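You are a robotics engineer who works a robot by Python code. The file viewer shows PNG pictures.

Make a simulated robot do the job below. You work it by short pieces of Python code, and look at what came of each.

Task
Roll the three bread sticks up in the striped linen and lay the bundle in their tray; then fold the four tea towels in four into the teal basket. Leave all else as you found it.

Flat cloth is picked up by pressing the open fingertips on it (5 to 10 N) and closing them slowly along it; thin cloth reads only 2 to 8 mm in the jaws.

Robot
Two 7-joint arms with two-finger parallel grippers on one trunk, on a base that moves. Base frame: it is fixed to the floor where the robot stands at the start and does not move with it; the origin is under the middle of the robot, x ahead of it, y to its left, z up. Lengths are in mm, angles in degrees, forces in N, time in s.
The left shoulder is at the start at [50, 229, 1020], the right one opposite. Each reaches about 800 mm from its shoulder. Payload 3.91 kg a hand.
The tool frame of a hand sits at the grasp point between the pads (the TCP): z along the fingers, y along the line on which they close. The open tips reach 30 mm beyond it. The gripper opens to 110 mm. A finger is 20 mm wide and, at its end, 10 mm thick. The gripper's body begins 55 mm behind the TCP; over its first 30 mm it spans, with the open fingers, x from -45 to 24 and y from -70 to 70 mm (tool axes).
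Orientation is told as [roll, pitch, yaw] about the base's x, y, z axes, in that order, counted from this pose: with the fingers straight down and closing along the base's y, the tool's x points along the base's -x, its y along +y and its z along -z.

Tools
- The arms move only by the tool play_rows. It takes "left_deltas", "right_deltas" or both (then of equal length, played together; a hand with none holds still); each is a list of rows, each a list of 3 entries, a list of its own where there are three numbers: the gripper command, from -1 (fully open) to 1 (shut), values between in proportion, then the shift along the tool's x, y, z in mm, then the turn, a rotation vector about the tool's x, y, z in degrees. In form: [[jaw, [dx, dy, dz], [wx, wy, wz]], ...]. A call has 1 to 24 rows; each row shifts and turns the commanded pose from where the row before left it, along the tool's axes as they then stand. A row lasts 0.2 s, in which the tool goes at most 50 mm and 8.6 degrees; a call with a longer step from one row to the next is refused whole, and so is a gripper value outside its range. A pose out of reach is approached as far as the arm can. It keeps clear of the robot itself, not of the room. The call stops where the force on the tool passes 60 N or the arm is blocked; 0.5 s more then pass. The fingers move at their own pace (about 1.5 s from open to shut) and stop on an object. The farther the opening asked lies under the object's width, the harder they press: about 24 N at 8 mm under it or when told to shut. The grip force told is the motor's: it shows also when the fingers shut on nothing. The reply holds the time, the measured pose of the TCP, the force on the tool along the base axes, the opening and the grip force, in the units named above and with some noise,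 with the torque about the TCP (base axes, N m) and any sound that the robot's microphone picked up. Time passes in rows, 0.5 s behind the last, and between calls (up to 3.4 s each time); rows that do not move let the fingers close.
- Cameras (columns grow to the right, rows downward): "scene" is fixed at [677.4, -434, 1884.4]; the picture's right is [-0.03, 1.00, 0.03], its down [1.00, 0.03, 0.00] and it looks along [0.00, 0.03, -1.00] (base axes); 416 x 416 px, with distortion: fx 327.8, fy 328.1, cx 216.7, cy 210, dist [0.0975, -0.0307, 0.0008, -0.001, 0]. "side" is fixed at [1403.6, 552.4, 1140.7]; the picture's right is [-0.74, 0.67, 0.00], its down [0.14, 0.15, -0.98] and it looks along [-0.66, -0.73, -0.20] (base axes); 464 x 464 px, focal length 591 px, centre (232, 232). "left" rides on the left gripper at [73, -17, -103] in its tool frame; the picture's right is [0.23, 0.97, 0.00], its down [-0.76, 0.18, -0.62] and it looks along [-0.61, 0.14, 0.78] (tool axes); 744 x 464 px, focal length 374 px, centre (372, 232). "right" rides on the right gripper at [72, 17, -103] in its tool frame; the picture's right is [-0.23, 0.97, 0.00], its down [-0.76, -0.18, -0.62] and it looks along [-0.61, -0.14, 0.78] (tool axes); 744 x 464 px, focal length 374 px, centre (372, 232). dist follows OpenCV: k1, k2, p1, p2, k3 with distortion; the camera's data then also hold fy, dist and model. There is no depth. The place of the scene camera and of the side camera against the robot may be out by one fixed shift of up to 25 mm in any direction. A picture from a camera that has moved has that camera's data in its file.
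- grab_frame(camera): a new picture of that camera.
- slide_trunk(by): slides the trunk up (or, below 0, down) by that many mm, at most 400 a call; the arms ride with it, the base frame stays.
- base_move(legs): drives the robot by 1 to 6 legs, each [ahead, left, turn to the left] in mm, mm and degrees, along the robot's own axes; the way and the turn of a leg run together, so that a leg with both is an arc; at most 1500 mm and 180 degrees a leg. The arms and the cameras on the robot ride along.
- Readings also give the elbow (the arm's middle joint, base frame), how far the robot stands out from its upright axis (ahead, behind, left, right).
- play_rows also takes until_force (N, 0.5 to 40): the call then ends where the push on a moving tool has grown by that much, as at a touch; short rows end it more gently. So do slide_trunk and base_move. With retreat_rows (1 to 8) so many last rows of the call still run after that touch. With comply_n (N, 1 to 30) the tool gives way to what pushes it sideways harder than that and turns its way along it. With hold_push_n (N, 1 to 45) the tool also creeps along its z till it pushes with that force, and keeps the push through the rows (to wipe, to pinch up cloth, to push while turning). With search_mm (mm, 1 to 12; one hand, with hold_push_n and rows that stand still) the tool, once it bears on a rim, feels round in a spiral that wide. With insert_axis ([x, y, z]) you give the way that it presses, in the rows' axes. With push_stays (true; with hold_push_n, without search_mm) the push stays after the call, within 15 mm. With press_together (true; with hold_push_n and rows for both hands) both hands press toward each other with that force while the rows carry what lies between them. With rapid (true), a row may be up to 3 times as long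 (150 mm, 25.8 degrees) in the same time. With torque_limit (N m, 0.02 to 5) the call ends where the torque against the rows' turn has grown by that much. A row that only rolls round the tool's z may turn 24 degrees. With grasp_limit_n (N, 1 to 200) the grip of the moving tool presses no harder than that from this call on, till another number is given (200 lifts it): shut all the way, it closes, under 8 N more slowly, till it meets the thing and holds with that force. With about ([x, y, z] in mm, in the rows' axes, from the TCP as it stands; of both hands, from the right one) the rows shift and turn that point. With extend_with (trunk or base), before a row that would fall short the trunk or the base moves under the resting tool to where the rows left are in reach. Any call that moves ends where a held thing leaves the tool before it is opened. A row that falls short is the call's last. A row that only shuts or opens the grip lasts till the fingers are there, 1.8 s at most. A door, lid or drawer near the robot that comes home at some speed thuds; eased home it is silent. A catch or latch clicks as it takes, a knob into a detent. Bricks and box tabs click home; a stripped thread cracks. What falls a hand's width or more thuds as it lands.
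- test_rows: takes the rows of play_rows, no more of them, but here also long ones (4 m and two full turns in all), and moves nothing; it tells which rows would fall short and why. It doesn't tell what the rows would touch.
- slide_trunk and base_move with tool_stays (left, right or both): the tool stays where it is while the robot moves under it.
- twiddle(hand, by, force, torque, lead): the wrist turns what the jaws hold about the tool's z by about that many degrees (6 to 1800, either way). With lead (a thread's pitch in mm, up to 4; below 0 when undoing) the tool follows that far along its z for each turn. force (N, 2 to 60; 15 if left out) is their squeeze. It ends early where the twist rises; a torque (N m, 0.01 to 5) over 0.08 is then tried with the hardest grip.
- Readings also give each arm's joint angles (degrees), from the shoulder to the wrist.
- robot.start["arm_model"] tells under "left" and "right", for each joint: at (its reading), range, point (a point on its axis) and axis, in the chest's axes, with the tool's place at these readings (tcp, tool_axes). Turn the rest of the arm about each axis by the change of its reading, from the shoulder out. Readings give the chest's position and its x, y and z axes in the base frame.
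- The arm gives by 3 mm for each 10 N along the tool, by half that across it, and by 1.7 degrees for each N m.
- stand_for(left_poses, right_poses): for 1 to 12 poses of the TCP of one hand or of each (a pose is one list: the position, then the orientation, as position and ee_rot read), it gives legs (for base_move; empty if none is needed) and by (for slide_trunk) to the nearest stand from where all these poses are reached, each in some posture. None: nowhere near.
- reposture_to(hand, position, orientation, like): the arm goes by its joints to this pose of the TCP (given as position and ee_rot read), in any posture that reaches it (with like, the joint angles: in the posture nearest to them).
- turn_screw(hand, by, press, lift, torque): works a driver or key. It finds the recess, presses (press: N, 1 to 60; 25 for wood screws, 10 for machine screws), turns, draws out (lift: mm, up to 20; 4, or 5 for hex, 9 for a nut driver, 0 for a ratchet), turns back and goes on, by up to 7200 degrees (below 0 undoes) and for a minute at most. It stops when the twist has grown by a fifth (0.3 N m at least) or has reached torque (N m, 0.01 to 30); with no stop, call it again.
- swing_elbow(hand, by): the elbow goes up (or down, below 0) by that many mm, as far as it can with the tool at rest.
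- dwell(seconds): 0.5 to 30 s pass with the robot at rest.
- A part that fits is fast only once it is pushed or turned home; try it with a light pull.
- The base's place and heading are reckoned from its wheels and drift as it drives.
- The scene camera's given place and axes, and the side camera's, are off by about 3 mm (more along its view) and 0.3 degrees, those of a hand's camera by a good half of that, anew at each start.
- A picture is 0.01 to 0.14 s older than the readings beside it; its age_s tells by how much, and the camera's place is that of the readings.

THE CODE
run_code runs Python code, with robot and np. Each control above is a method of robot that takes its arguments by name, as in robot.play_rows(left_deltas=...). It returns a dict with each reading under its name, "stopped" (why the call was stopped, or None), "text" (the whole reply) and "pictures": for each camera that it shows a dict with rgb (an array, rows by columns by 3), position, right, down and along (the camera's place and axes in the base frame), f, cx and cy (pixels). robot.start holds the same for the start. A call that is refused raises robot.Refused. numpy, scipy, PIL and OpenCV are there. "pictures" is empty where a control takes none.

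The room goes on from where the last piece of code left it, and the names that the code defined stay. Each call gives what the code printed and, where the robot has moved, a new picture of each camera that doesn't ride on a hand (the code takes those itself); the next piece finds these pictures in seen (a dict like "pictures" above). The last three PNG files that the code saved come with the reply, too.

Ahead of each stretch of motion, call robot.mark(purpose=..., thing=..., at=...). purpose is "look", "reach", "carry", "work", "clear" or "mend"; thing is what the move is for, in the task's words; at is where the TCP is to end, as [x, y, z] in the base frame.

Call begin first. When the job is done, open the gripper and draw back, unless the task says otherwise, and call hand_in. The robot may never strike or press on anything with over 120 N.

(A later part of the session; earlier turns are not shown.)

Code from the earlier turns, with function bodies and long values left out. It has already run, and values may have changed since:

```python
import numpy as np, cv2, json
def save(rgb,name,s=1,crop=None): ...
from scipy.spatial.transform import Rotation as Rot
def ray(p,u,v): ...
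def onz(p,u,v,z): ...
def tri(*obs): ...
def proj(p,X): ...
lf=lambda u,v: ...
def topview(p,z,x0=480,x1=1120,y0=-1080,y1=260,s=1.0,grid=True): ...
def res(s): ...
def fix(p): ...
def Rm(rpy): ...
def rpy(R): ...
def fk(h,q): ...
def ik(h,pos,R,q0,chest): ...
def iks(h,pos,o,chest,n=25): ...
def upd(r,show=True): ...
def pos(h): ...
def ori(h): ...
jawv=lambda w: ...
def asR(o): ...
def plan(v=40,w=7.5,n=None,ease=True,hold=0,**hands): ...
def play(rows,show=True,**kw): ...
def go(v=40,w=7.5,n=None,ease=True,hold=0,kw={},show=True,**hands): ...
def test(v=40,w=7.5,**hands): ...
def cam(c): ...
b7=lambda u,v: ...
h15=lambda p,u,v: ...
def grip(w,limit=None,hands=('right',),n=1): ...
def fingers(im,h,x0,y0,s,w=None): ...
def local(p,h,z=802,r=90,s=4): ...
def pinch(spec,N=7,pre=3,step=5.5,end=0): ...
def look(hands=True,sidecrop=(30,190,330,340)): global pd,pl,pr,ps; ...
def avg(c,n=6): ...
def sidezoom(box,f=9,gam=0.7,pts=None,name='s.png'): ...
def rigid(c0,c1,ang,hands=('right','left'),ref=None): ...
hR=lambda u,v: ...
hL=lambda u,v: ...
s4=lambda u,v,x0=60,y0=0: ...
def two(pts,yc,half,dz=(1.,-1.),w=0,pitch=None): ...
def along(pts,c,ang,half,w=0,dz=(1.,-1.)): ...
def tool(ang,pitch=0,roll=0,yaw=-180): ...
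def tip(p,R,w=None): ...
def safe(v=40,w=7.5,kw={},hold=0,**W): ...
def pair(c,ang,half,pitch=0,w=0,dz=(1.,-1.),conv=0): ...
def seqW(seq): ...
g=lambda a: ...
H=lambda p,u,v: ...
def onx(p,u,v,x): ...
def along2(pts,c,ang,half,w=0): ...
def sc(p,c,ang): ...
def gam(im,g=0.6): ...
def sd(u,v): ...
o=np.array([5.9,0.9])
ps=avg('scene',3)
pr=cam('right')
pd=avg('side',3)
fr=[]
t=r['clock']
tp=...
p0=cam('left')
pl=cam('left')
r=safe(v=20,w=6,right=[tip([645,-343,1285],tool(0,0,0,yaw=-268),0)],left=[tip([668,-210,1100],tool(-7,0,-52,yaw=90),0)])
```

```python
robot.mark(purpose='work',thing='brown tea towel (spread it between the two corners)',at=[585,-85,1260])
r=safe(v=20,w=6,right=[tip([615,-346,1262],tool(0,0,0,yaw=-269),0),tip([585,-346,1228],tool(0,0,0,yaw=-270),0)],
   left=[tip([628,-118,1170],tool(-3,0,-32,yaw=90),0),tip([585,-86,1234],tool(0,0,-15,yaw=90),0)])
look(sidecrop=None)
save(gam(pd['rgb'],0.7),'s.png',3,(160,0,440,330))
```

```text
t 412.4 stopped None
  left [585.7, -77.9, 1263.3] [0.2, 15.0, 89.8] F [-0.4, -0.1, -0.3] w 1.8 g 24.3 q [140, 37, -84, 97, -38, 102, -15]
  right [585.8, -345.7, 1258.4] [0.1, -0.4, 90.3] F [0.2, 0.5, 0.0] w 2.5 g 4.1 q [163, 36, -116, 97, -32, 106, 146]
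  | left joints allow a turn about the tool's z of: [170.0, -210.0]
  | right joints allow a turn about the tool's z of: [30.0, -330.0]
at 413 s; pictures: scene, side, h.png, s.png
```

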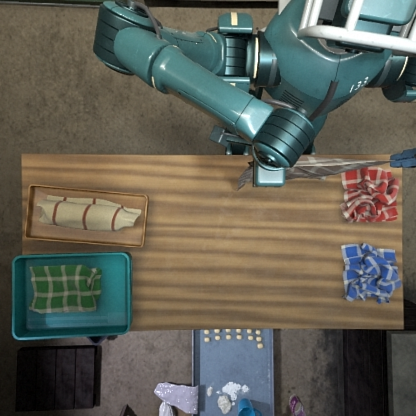

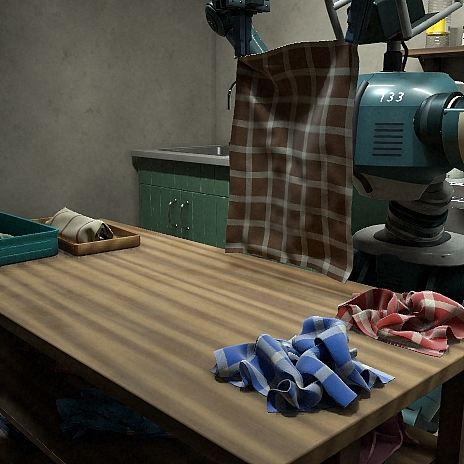

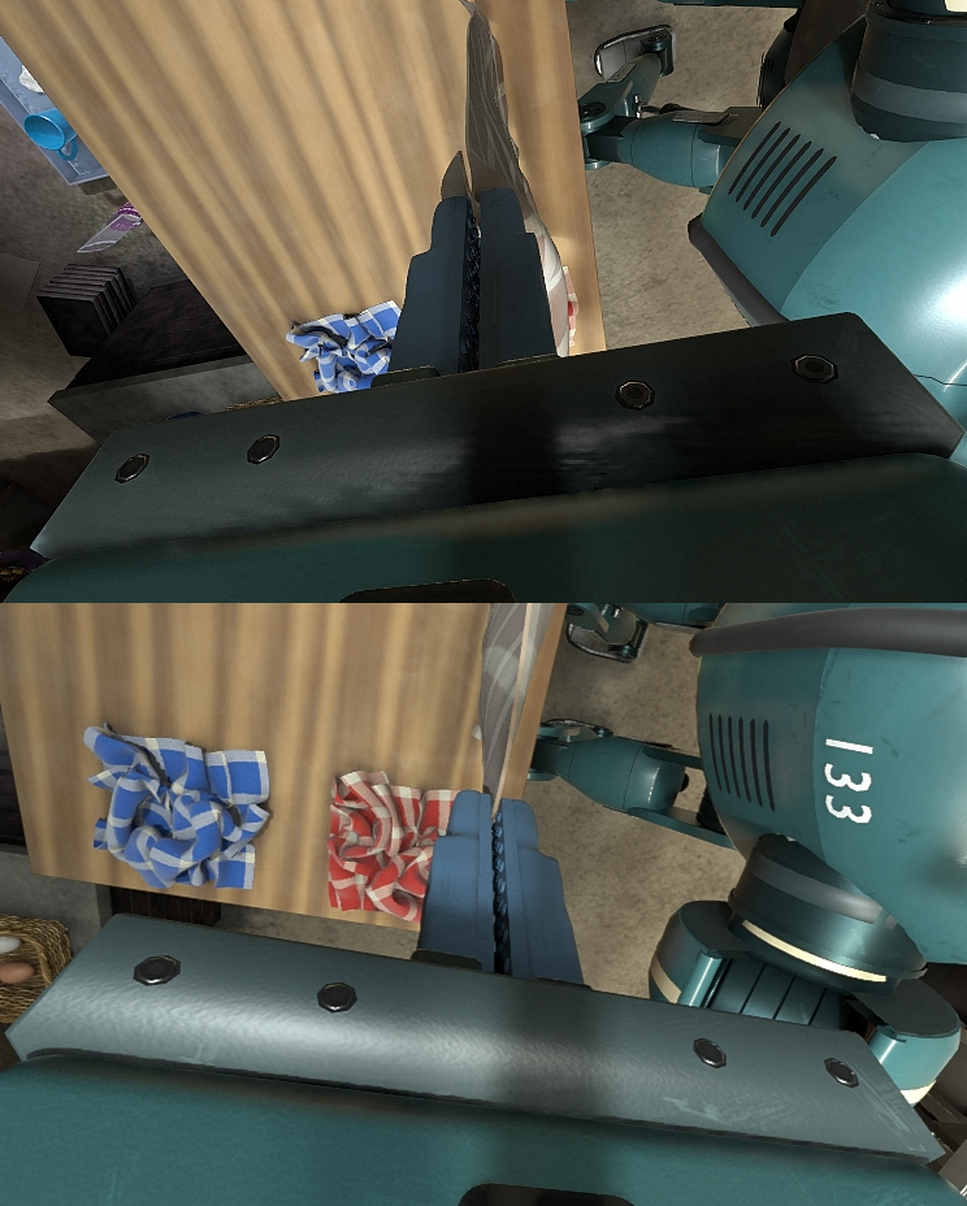

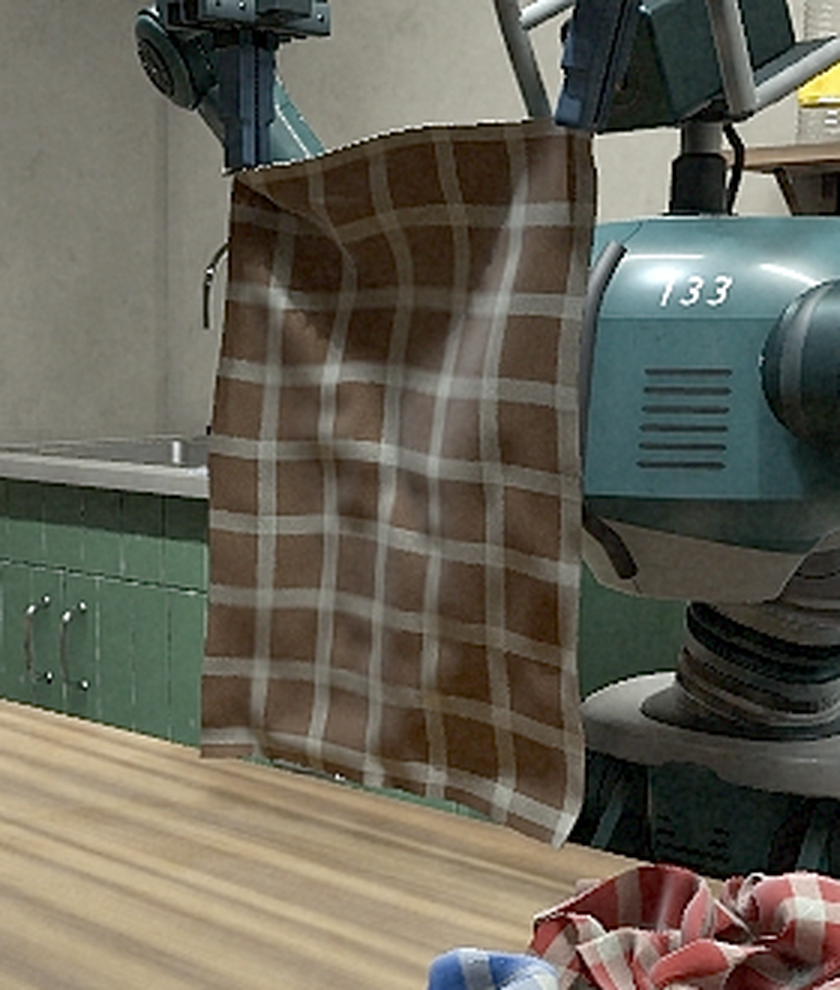

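```python
pd=avg('side',3)
save(gam(pd['rgb'],0.7),'s.png',3,(160,0,440,330))
for nm,uv in [('R low',(200,756)),('L low',(555,848)),('mid low',(375,787)),('R top',(236,174)),('L top',(592,130)),('R b4',(208,447)),('L b4',(580,487)),('R b1',(232,215)),('L b1',(594,213))]:
    print(nm,onx(pd,160+uv[0]/3-o[0],uv[1]/3-o[1],585).round(0))
```

```text
R low [ 585. -402.  820.]
L low [585. -78. 821.]
mid low [ 585. -226.  830.]
R top [ 585. -363. 1228.]
L top [ 585.  -71. 1234.]
R b4 [ 585. -392. 1045.]
L b4 [ 585.  -70. 1038.]
R b1 [ 585. -367. 1202.]
L b1 [ 585.  -68. 1189.]
at 415 s; pictures: s.png
```

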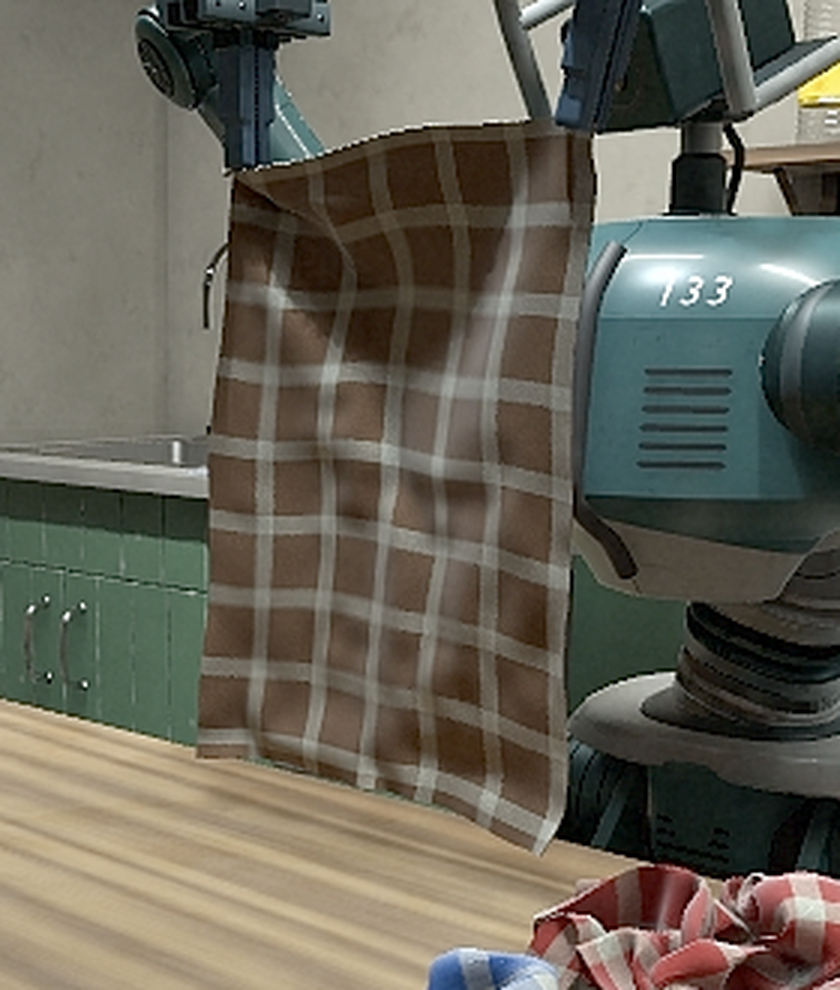

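```python
def two2(pts,c,ang,half,Rr,Rl,w=0):
    """pts: (s, height above 802, ds of the right hand (left opposite), dz of the right hand (left opposite)[, width])"""
    Rz=Rot.from_euler('z',ang,degrees=True).as_matrix();out={}
    for h,sg,R0 in(('right',-1,Rr),('left',1,Rl)):
        out[h]=[tip(np.array([c[0],c[1],802.])+Rz@np.array([p[0]-sg*p[2],sg*half,p[1]-sg*p[3]]),Rz@R0,p[4] if len(p)>4 else w) for p in pts]
    return out
Rr_=tool(0,0,0,yaw=-265);Rl_=tool(0,0,-10,yaw=90)
robot.mark(purpose='work',thing='brown tea towel (lay its lower half flat)',at=[803,-346,1030])
r=safe(v=20,**two2([(594,410,0,-4),(615,393,0,-4),(662,356,0,-4),(803,204,0,-4)],[0,-215,0],0,131,Rr_,Rl_))
look(sidecrop=(100,120,400,340))
save(topview(ps,802,480,1000,-460,100,1.7),'b.png',1)
```

```text
t 418.8 stopped None
  left [803.6, -78.5, 1039.5] [-0.2, 9.8, 90.2] F [-0.4, -0.5, 0.1] w 1.8 g 24.1 q [112, 28, -100, 80, -65, 86, -39]
  right [804.2, -347.9, 1032.1] [-0.2, 0.0, 94.6] F [0.2, 0.5, -0.1] w 2.5 g 4.0 q [127, 26, -126, 81, -55, 80, 127]
  | left joints allow a turn about the tool's z of: [130.0, -230.0]
  | right joints allow a turn about the tool's z of: [50.0, -300.0]
at 419 s; pictures: scene, side, h.png, s.png, b.png
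```

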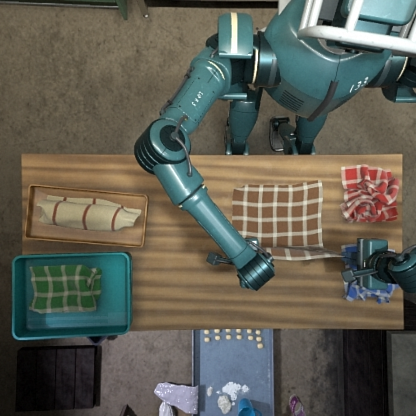

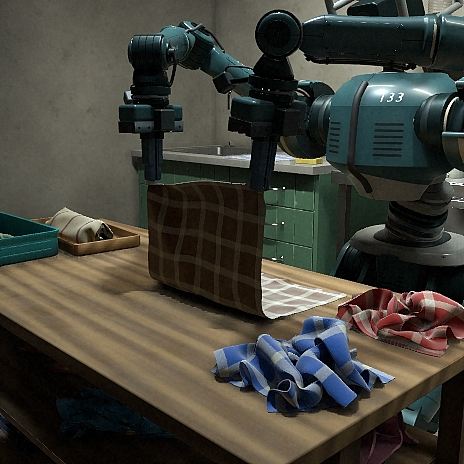

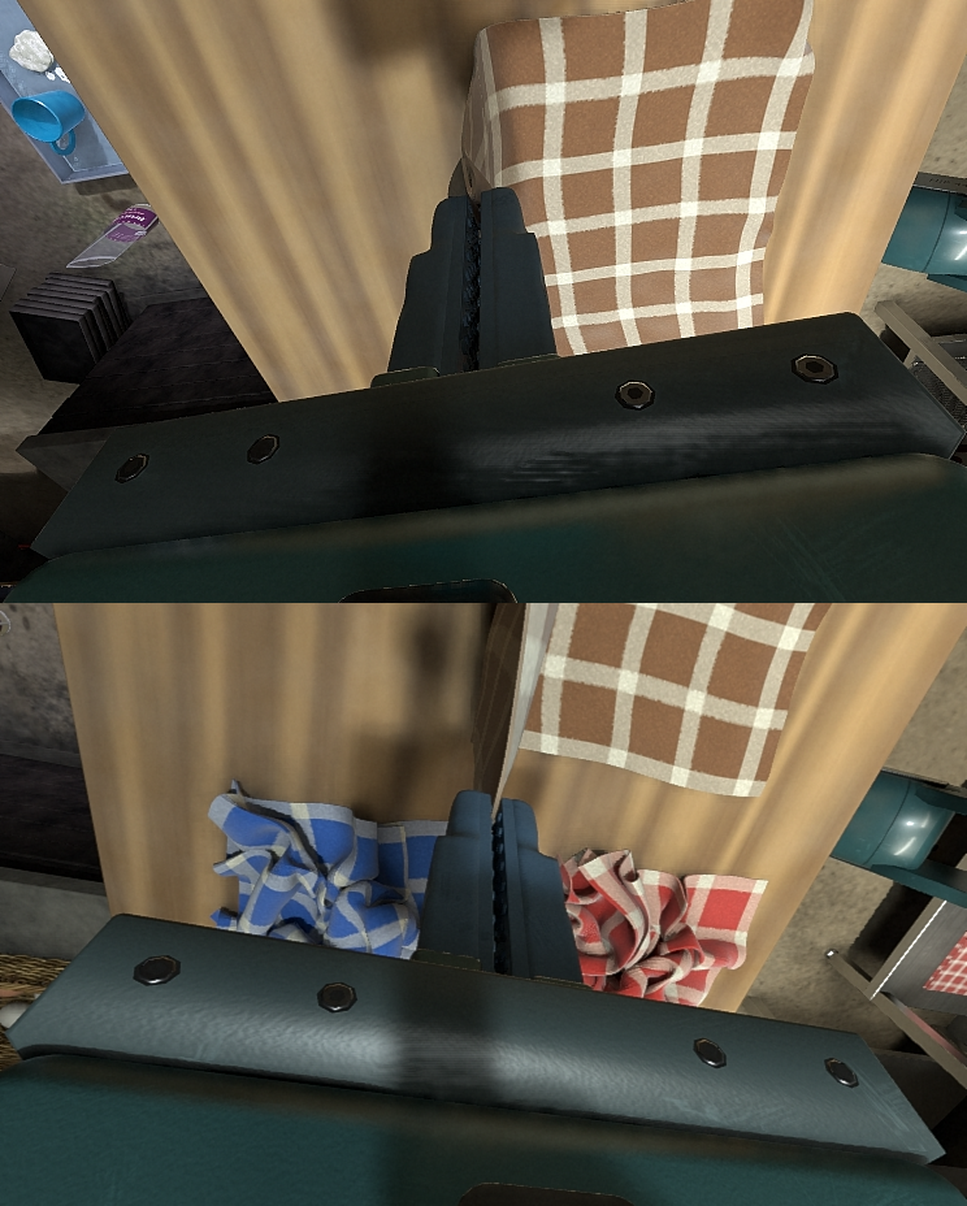

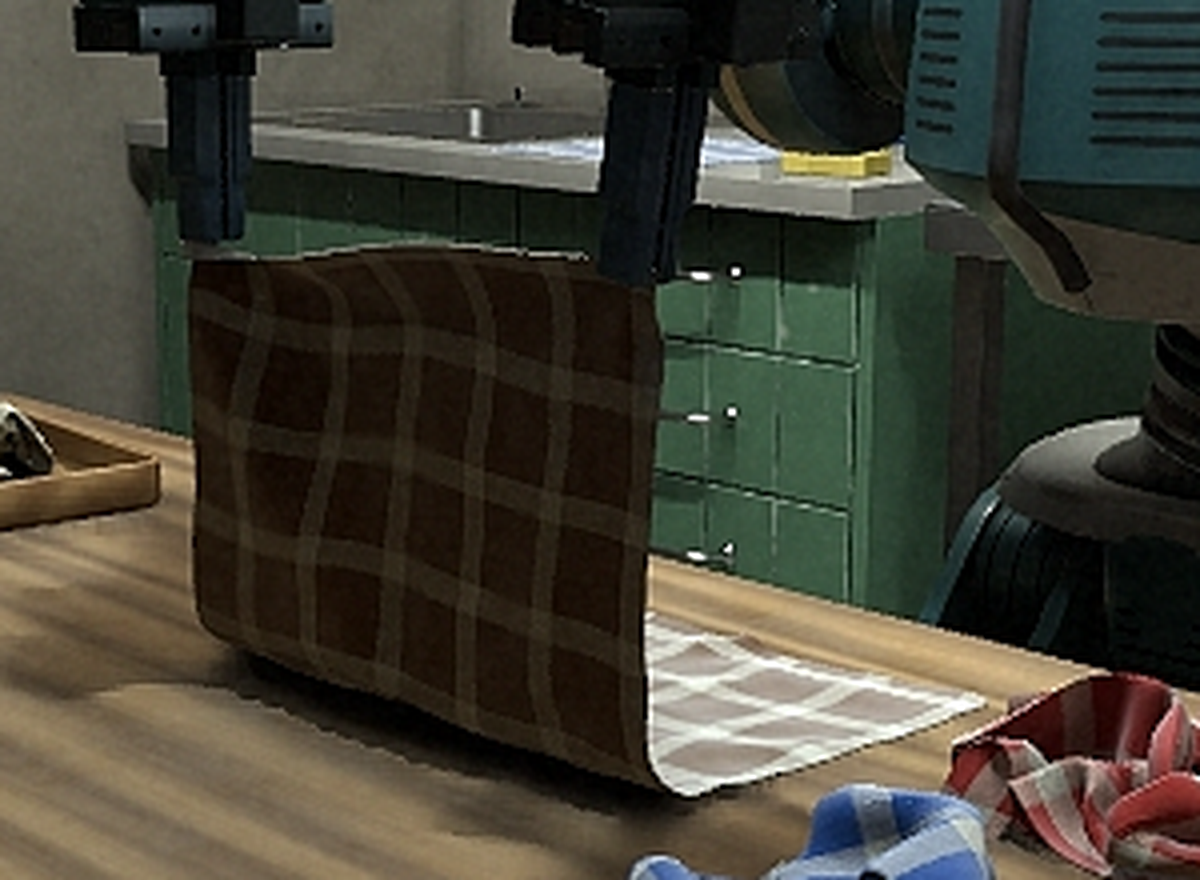

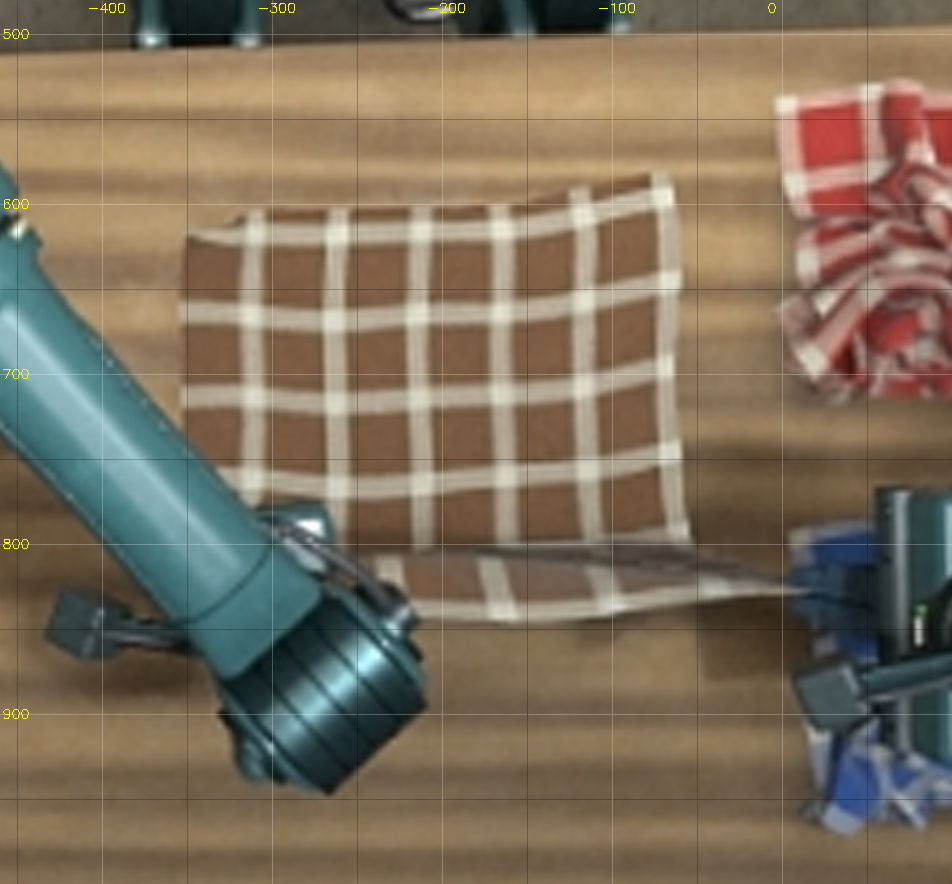

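```python
print('L corner',onz(*hL(765,797),802).round(1),'L side',onz(*hL(522,748),802).round(1),'L hem',onz(*hL(815,605),802).round(1))
print('R hem',[onz(*hR(*uv),802).round(1) for uv in [(815,55),(797,140),(780,200),(765,255),(762,305),(700,1),(490,27)]])
```

```text
L corner [578.7 -79.3 802. ] L side [767.2 -72.9 802. ] L hem [ 609.9 -198.5  802. ]
R hem [array([ 601. , -322.9,  802. ]), array([ 598.7, -268.5,  802. ]), array([ 600. , -222.7,  802. ]), array([ 600.9, -173.4,  802. ]), array([ 592.6, -119.5,  802. ]), array([ 675.4, -363. ,  802. ]), array([ 799.1, -367.6,  802. ])]
at 419 s; pictures: none, as the robot has not moved
```

```python
robot.mark(purpose='work',thing='brown tea towel (first fold, hem to hem)',at=[620,-345,837])
r=safe(v=20,**two2([(788,188,3,-7),(740,145,8,-8),(690,96,11,-6),(645,50,13,-3)],[0,-214.5,0],0,130,Rr_,Rl_))
look(sidecrop=(100,160,400,340))
```

```text
t 422.5 stopped None
  left [631.8, -78.9, 884.9] [0.4, 10.2, 90.3] F [-0.2, -0.4, 0.1] w 1.8 g 24.1 q [104, 41, -112, 126, -87, 64, -8]
  right [657.7, -345.2, 879.8] [-0.1, 0.2, 94.9] F [0.2, 0.3, 0.0] w 2.5 g 4.4 q [117, 39, -128, 122, -82, 63, 158]
  | left joints allow a turn about the tool's z of: [160.0, -180.0]
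  | right joints allow a turn about the tool's z of: [20.0, -330.0]
at 422 s; pictures: scene, side, h.png, s.png
```

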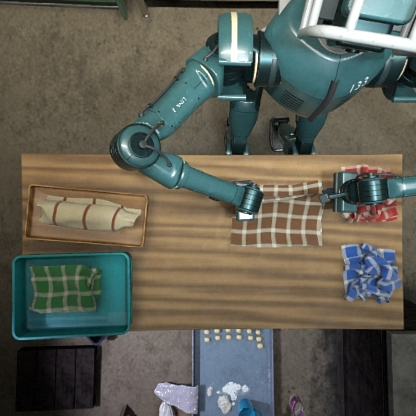

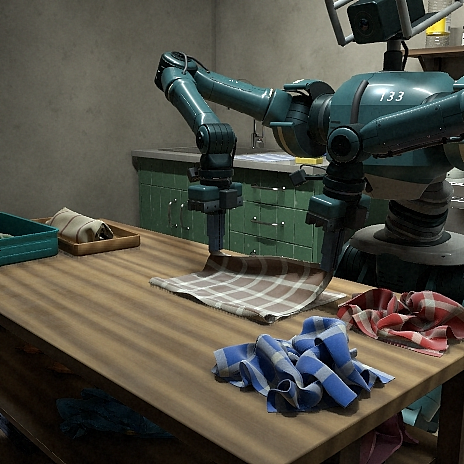

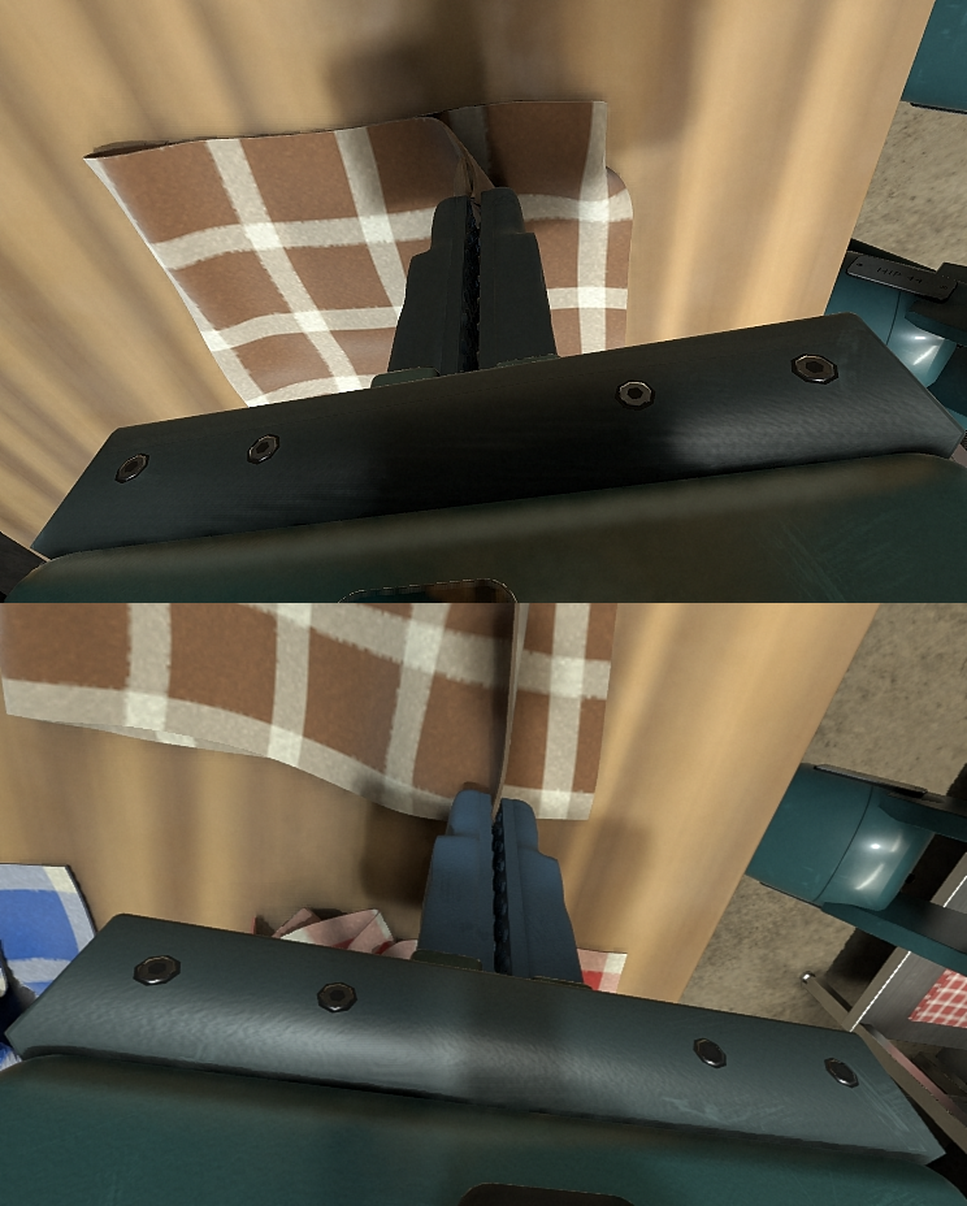

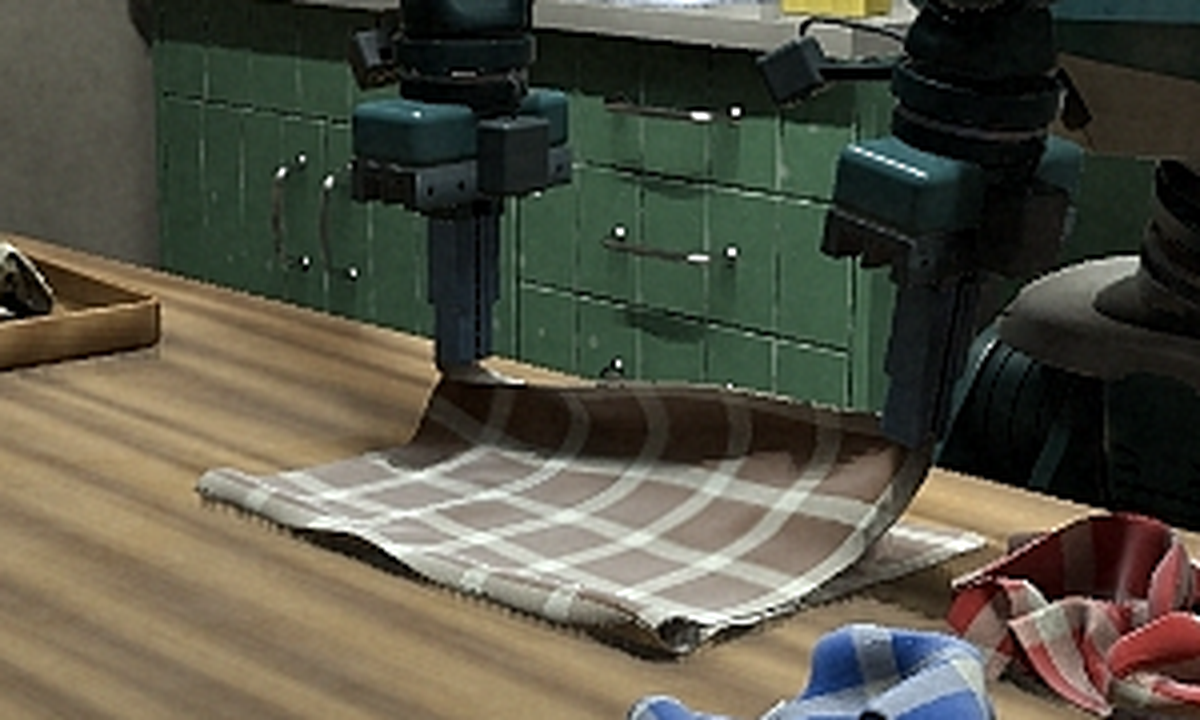

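```python
for nm,f,uv,z in [('R hem',hR,(607,101),803),('R hem2',hR,(632,200),803),('R fold',hR,(85,157),808),('R b3',hR,(220,141),806),('R b2',hR,(350,128),806),('L hem',hL,(590,819),803),('L fold',hL,(5,715),810),('L b3',hL,(147,729),806),('L b2',hL,(283,762),808)]:
    print(nm,onz(*f(*uv),z).round(1))
save(topview(ps,805,560,860,-400,-20,2.8),'b.png',1)
```

```text
R hem [ 611.8 -360.9  803. ]
R hem2 [ 601.3 -320.4  803. ]
R fold [ 805.4 -369.7  808. ]
R b3 [ 753.7 -367.7  806. ]
R b2 [ 704.6 -365.5  806. ]
L hem [581.9 -77.7 803. ]
L fold [801.1 -71.4 810. ]
L b3 [756.2 -76.1 806. ]
L b2 [707.  -75.3 808. ]
at 422 s; pictures: b.png
```

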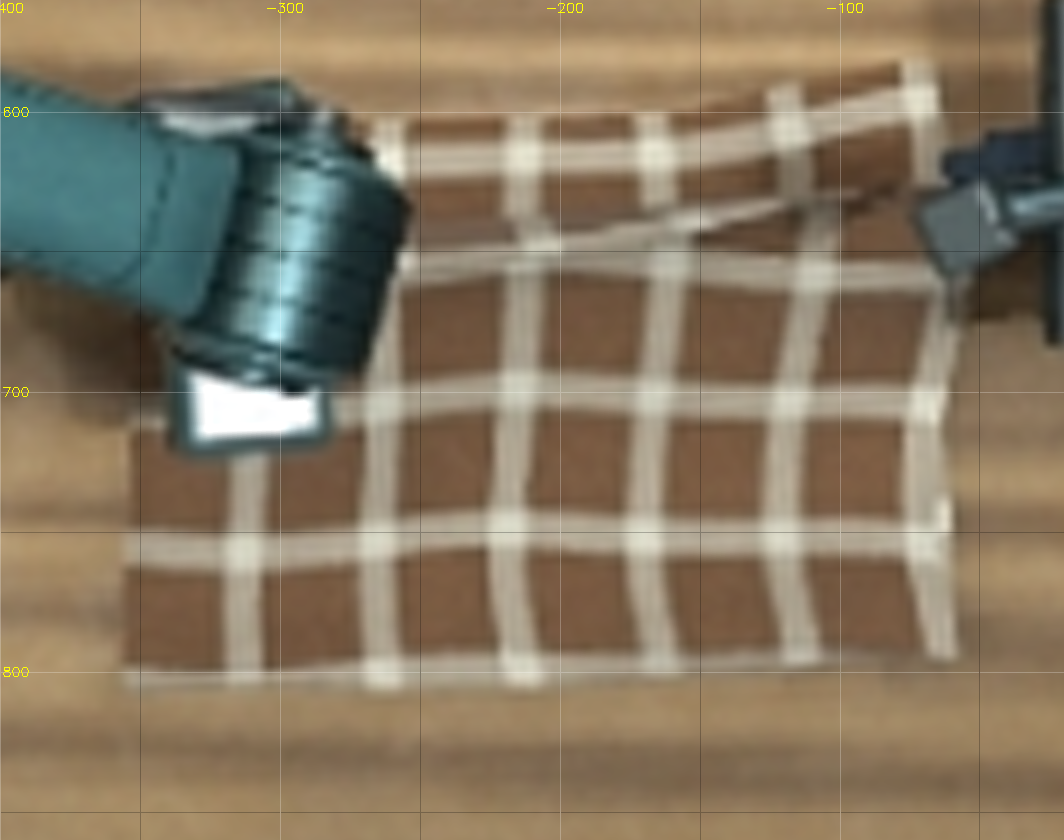

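```python
r=safe(v=12,**two2([(626,26,9,0),(613,7,7,1)],[0,-214.5,0],0,130,Rr_,Rl_))
robot.mark(purpose='clear',thing='brown tea towel (let go of the first fold)',at=[605,-345,880])
r=go(v=8,n=9,ease=False,**two2([(609,7,7,1,14),(600,8,7,1,28),(594,20,7,1,36),(598,50,5,0,46)],[0,-214.5,0],0,130,Rr_,Rl_))
look(sidecrop=(100,200,400,340))
```

```text
t 424.2 stopped None
  left [606.6, -79.2, 839.2] [-0.2, 10.2, 89.6] F [0.2, -0.3, 2.7] w 1.8 g 24.2 q [100, 40, -117, 129, -97, 59, -2]
  right [621.0, -344.7, 841.1] [-0.2, 0.3, 94.9] F [0.9, -0.1, 2.7] w 2.6 g 4.2 q [108, 42, -125, 128, -94, 64, 168]
  | left joints allow a turn about the tool's z of: [170.0, -170.0]
  | right joints allow a turn about the tool's z of: [0.0, -340.0]
t 426.4 stopped None
  left [592.1, -79.1, 879.8] [-0.2, 9.6, 90.1] F [-0.3, 0.2, 0.0] w 45.8 g 0.1 q [104, 42, -113, 134, -92, 64, 0]
  right [602.0, -344.9, 881.0] [0.1, -0.3, 95.4] F [0.3, -0.1, -0.2] w 45.6 g 0.0 q [111, 46, -120, 133, -89, 70, 168]
  | left joints allow a turn about the tool's z of: [170.0, -170.0]
  | right joints allow a turn about the tool's z of: [0.0, -340.0]
at 426 s; pictures: scene, side, h.png, s.png
```

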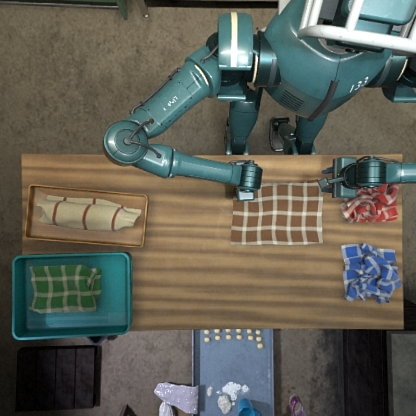

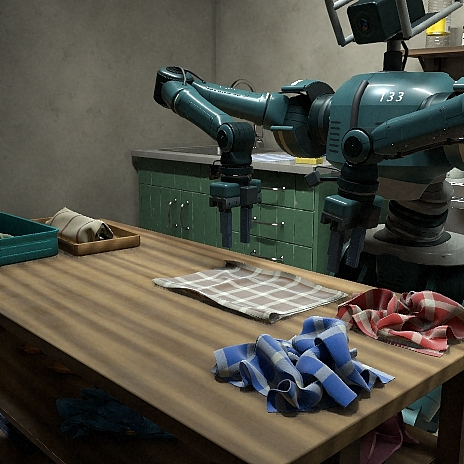

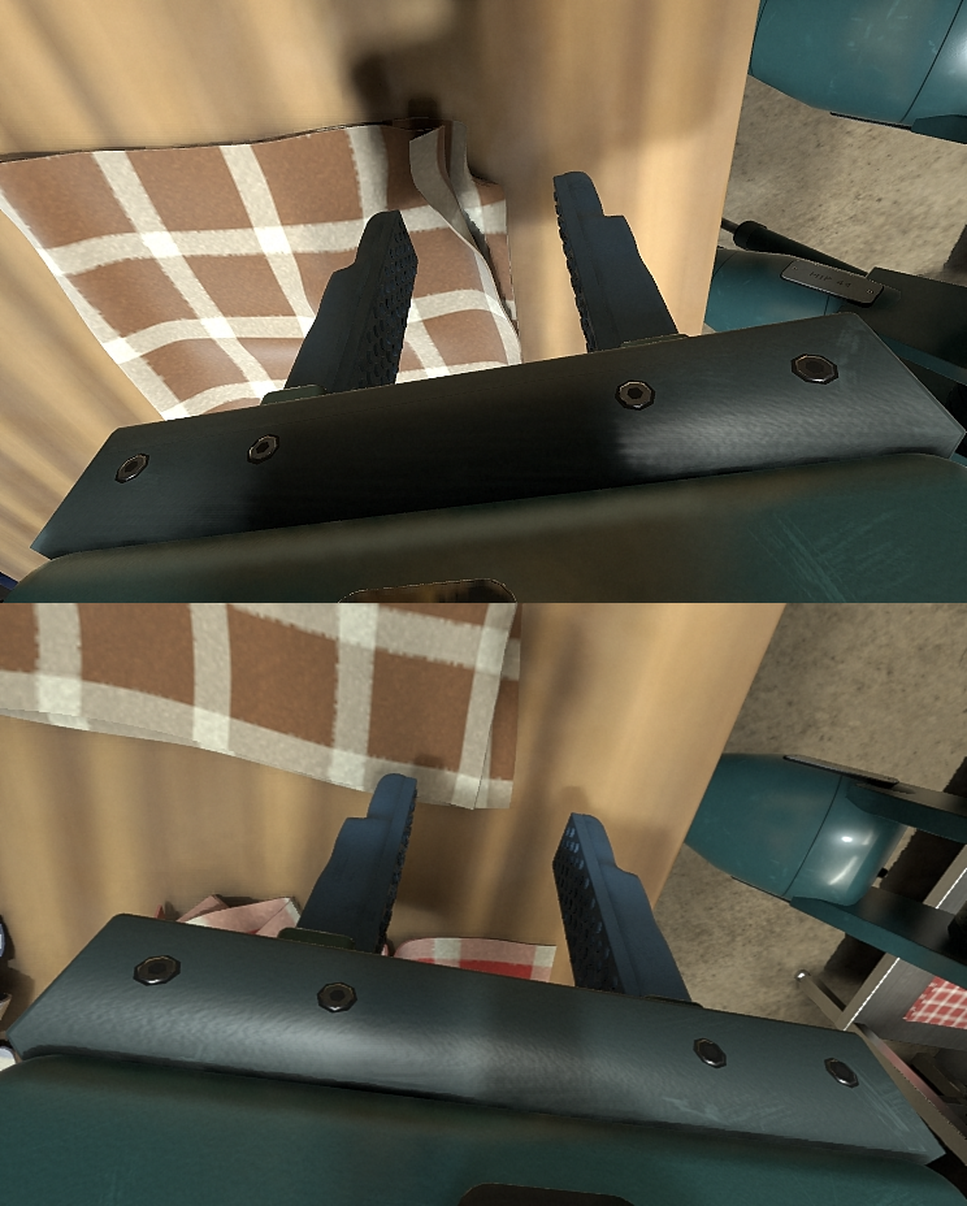

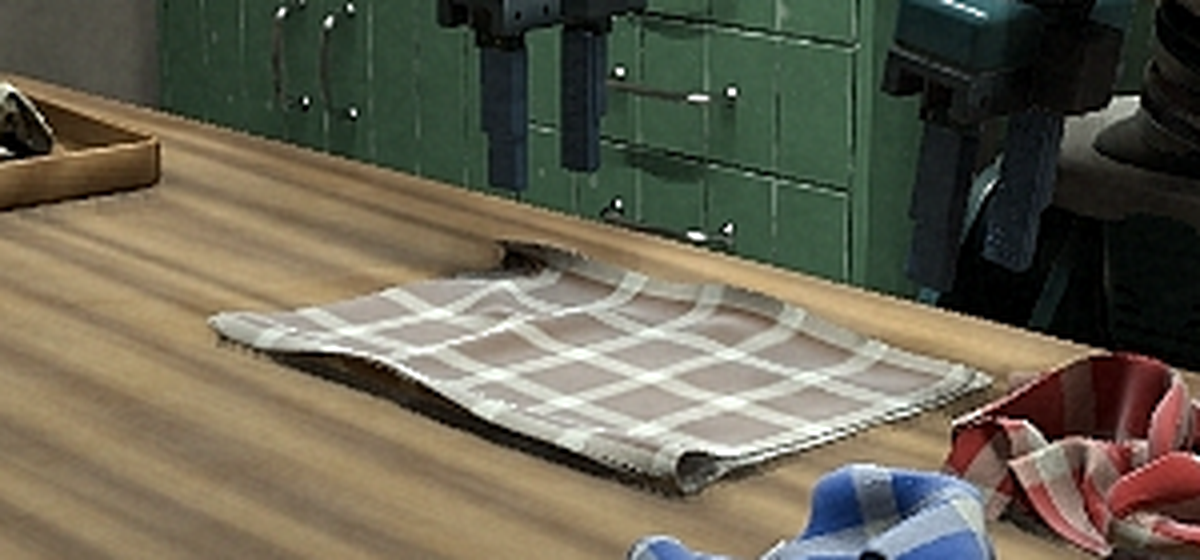

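```python
robot.mark(purpose='reach',thing='brown tea towel (middle of the strip, both edges)',at=[622,-220,836])
a2=0.
r=safe(v=30,right=[([606,-305,892],Rm([0,0,135]),60),([620,-226,878],tool(a2-4),68),([622,-220,856],tool(a2),68)],
 left=[([715,-120,900],Rm([0,0,138]),60),([781,-214,880],tool(a2-4),68),([782,-220,856],tool(a2),68)])
look(hands=False,sidecrop=(100,200,400,340))
a=fingers(topview(pr,805,570,700,-390,-40,2.6),'right',570,-390,2.6);b=fingers(topview(pl,807,700,830,-390,-40,2.6),'left',700,-390,2.6)
save(np.vstack([a,b]),'a.png',1.2)
```

```text
t 429.9 stopped None
  left [782.4, -220.8, 856.0] [0.1, -0.2, -179.8] F [0.1, 0.2, -0.2] w 67.8 g 0.0 q [97, 0, -113, 69, -74, 72, 65]
  right [623.0, -219.8, 855.1] [0.1, 0.0, 179.8] F [0.4, 0.0, 0.1] w 67.7 g 0.0 q [102, 20, -113, 117, -88, 68, 95]
  | left joints allow a turn about the tool's z of: [230.0, -110.0]
  | right joints allow a turn about the tool's z of: [80.0, -260.0]
at 430 s; pictures: scene, side, s.png, a.png
```

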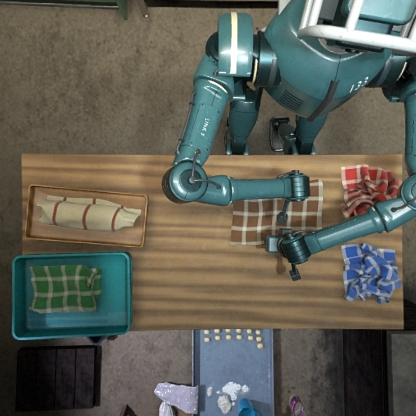

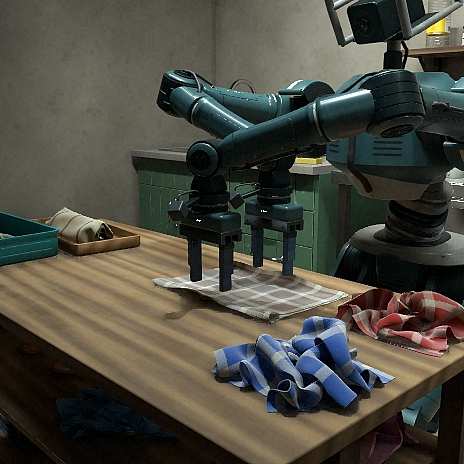

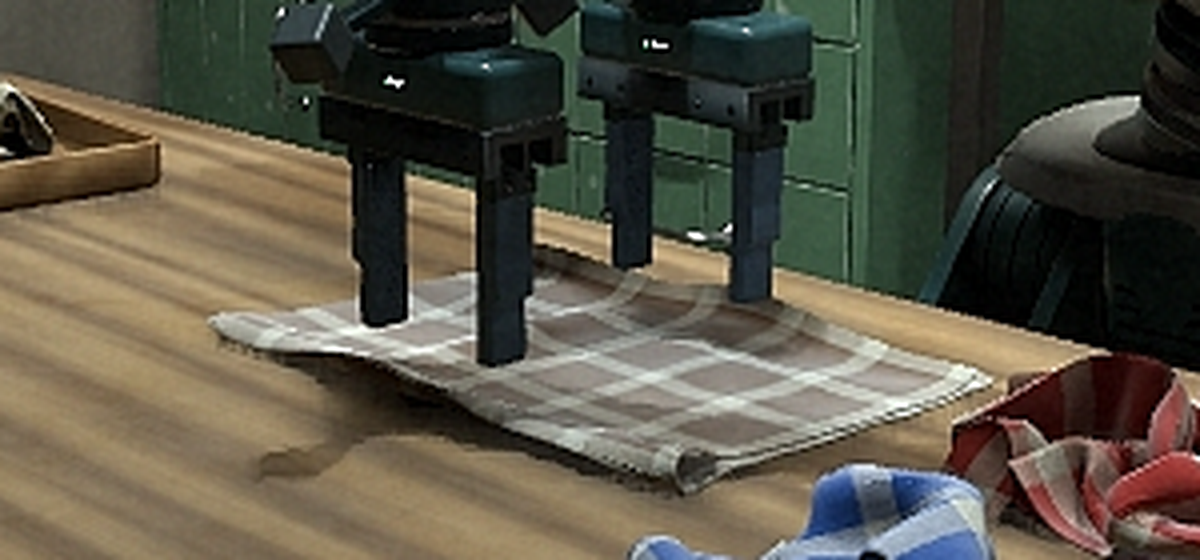

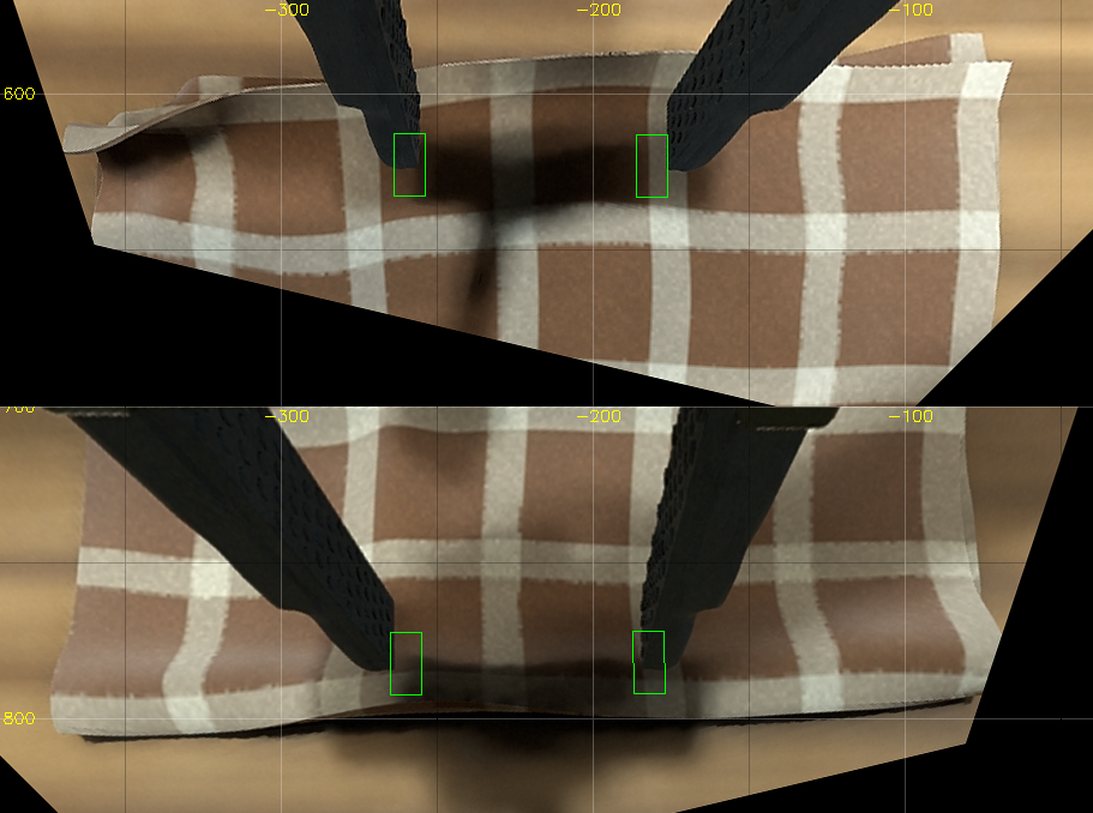

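```python
robot.mark(purpose='reach',thing='brown tea towel (pinch the middle at both edges)',at=[622,-220,834])
r=go(v=12,right=[([622,-219.5,837],tool(0),68)],left=[([781,-221,835],tool(0),68)])
r=pinch(dict(right=[0,0,0],left=[0,0,0]),N=10,pre=4)
look(sidecrop=(100,200,400,340))
```

```text
t 431.2 stopped None
  left [780.7, -220.8, 835.3] [0.1, -0.2, 179.6] F [-0.3, -0.2, 0.2] w 67.8 g 0.2 q [95, 0, -114, 68, -76, 70, 64]
  right [622.1, -219.4, 837.3] [0.1, -0.1, 179.8] F [0.3, -0.1, -0.1] w 67.7 g 0.0 q [100, 19, -115, 117, -90, 66, 96]
  | left joints allow a turn about the tool's z of: [230.0, -110.0]
  | right joints allow a turn about the tool's z of: [70.0, -260.0]
t 440.1 stopped None
  left [780.4, -222.1, 830.8] [0.1, 0.1, 179.8] F [-0.5, -0.1, 8.7] w 4.4 g 6.9 q [95, 0, -114, 68, -76, 70, 65]
  right [622.8, -219.5, 833.3] [0.2, 0.1, -179.8] F [1.5, -2.4, 11.7] w 4.7 g 5.3 q [100, 19, -115, 116, -91, 66, 95]
  | left joints allow a turn about the tool's z of: [230.0, -110.0]
  | right joints allow a turn about the tool's z of: [70.0, -260.0]
at 440 s; pictures: scene, side, h.png, s.png
```

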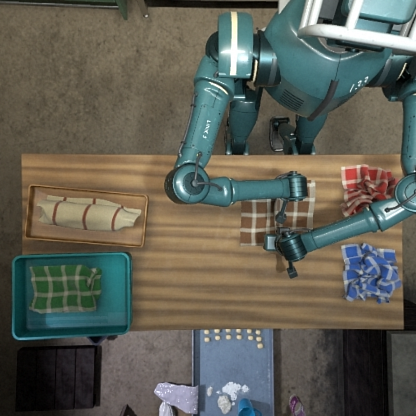

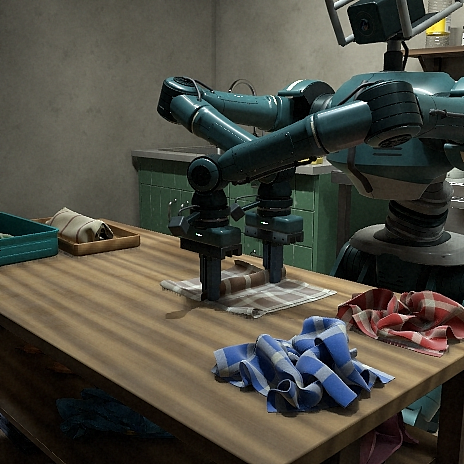

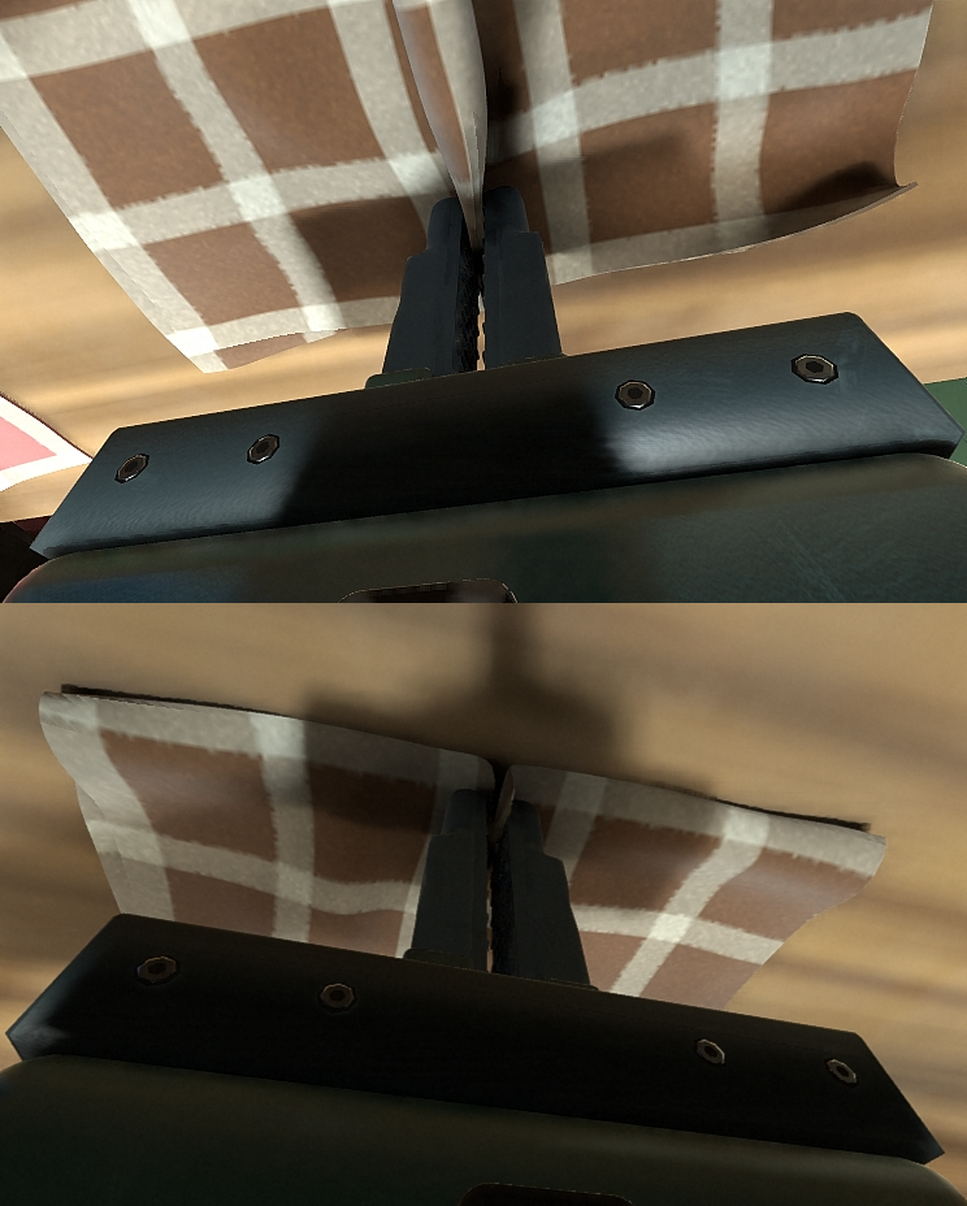

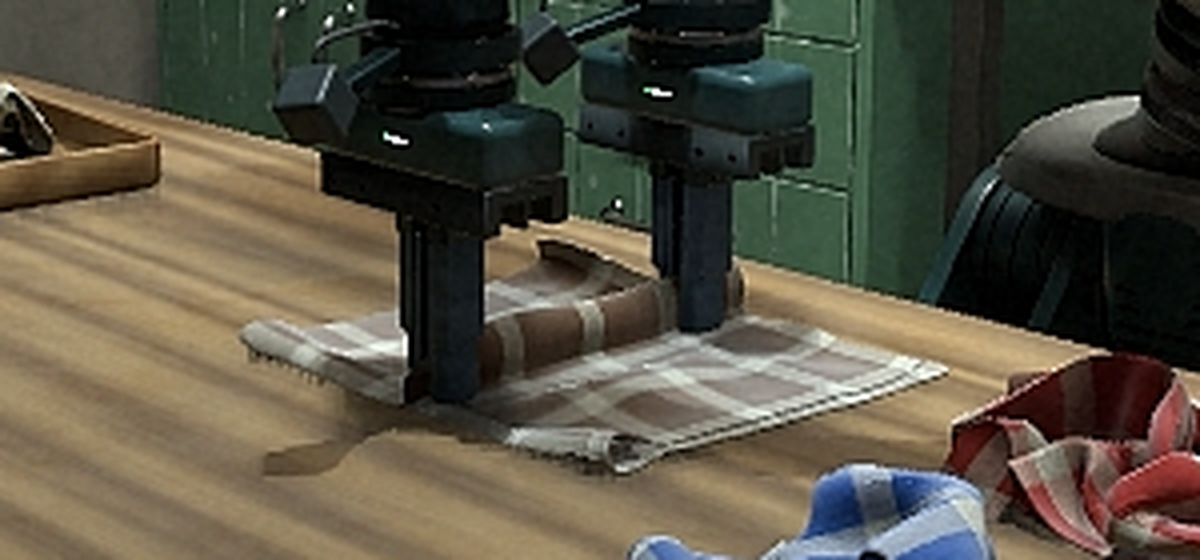

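```python
robot.mark(purpose='work',thing='brown tea towel (second fold: halves fall together)',at=[820,-280,1040])
cb=np.array([701.5,-220.7,0])
seq=[pair(cb+[0,0,900],0,79.3),pair([703,-219,945],4,79.3),pair([735,-210,980],45,79.3),pair([795,-203,998],80,79.3,-12),pair([850,-200,1004],90,79.3,-24)]
r=safe(v=24,w=6.5,**seqW(seq))
look(sidecrop=(80,100,380,340))
```

```text
t 445.2 stopped None
  left [837.8, -120.7, 1024.9] [24.0, -0.4, -90.1] F [-0.6, -4.5, 0.1] w 4.1 g 6.0 q [124, 17, -120, 88, -78, 64, 156]
  right [837.8, -279.5, 1027.0] [23.5, 0.4, -89.9] F [0.2, 4.6, -0.4] w 4.4 g 4.4 q [108, 27, -97, 90, -94, 80, -27]
  | left joints allow a turn about the tool's z of: [320.0, -30.0]
  | right joints allow a turn about the tool's z of: [200.0, -140.0]
at 445 s; pictures: scene, side, h.png, s.png
```

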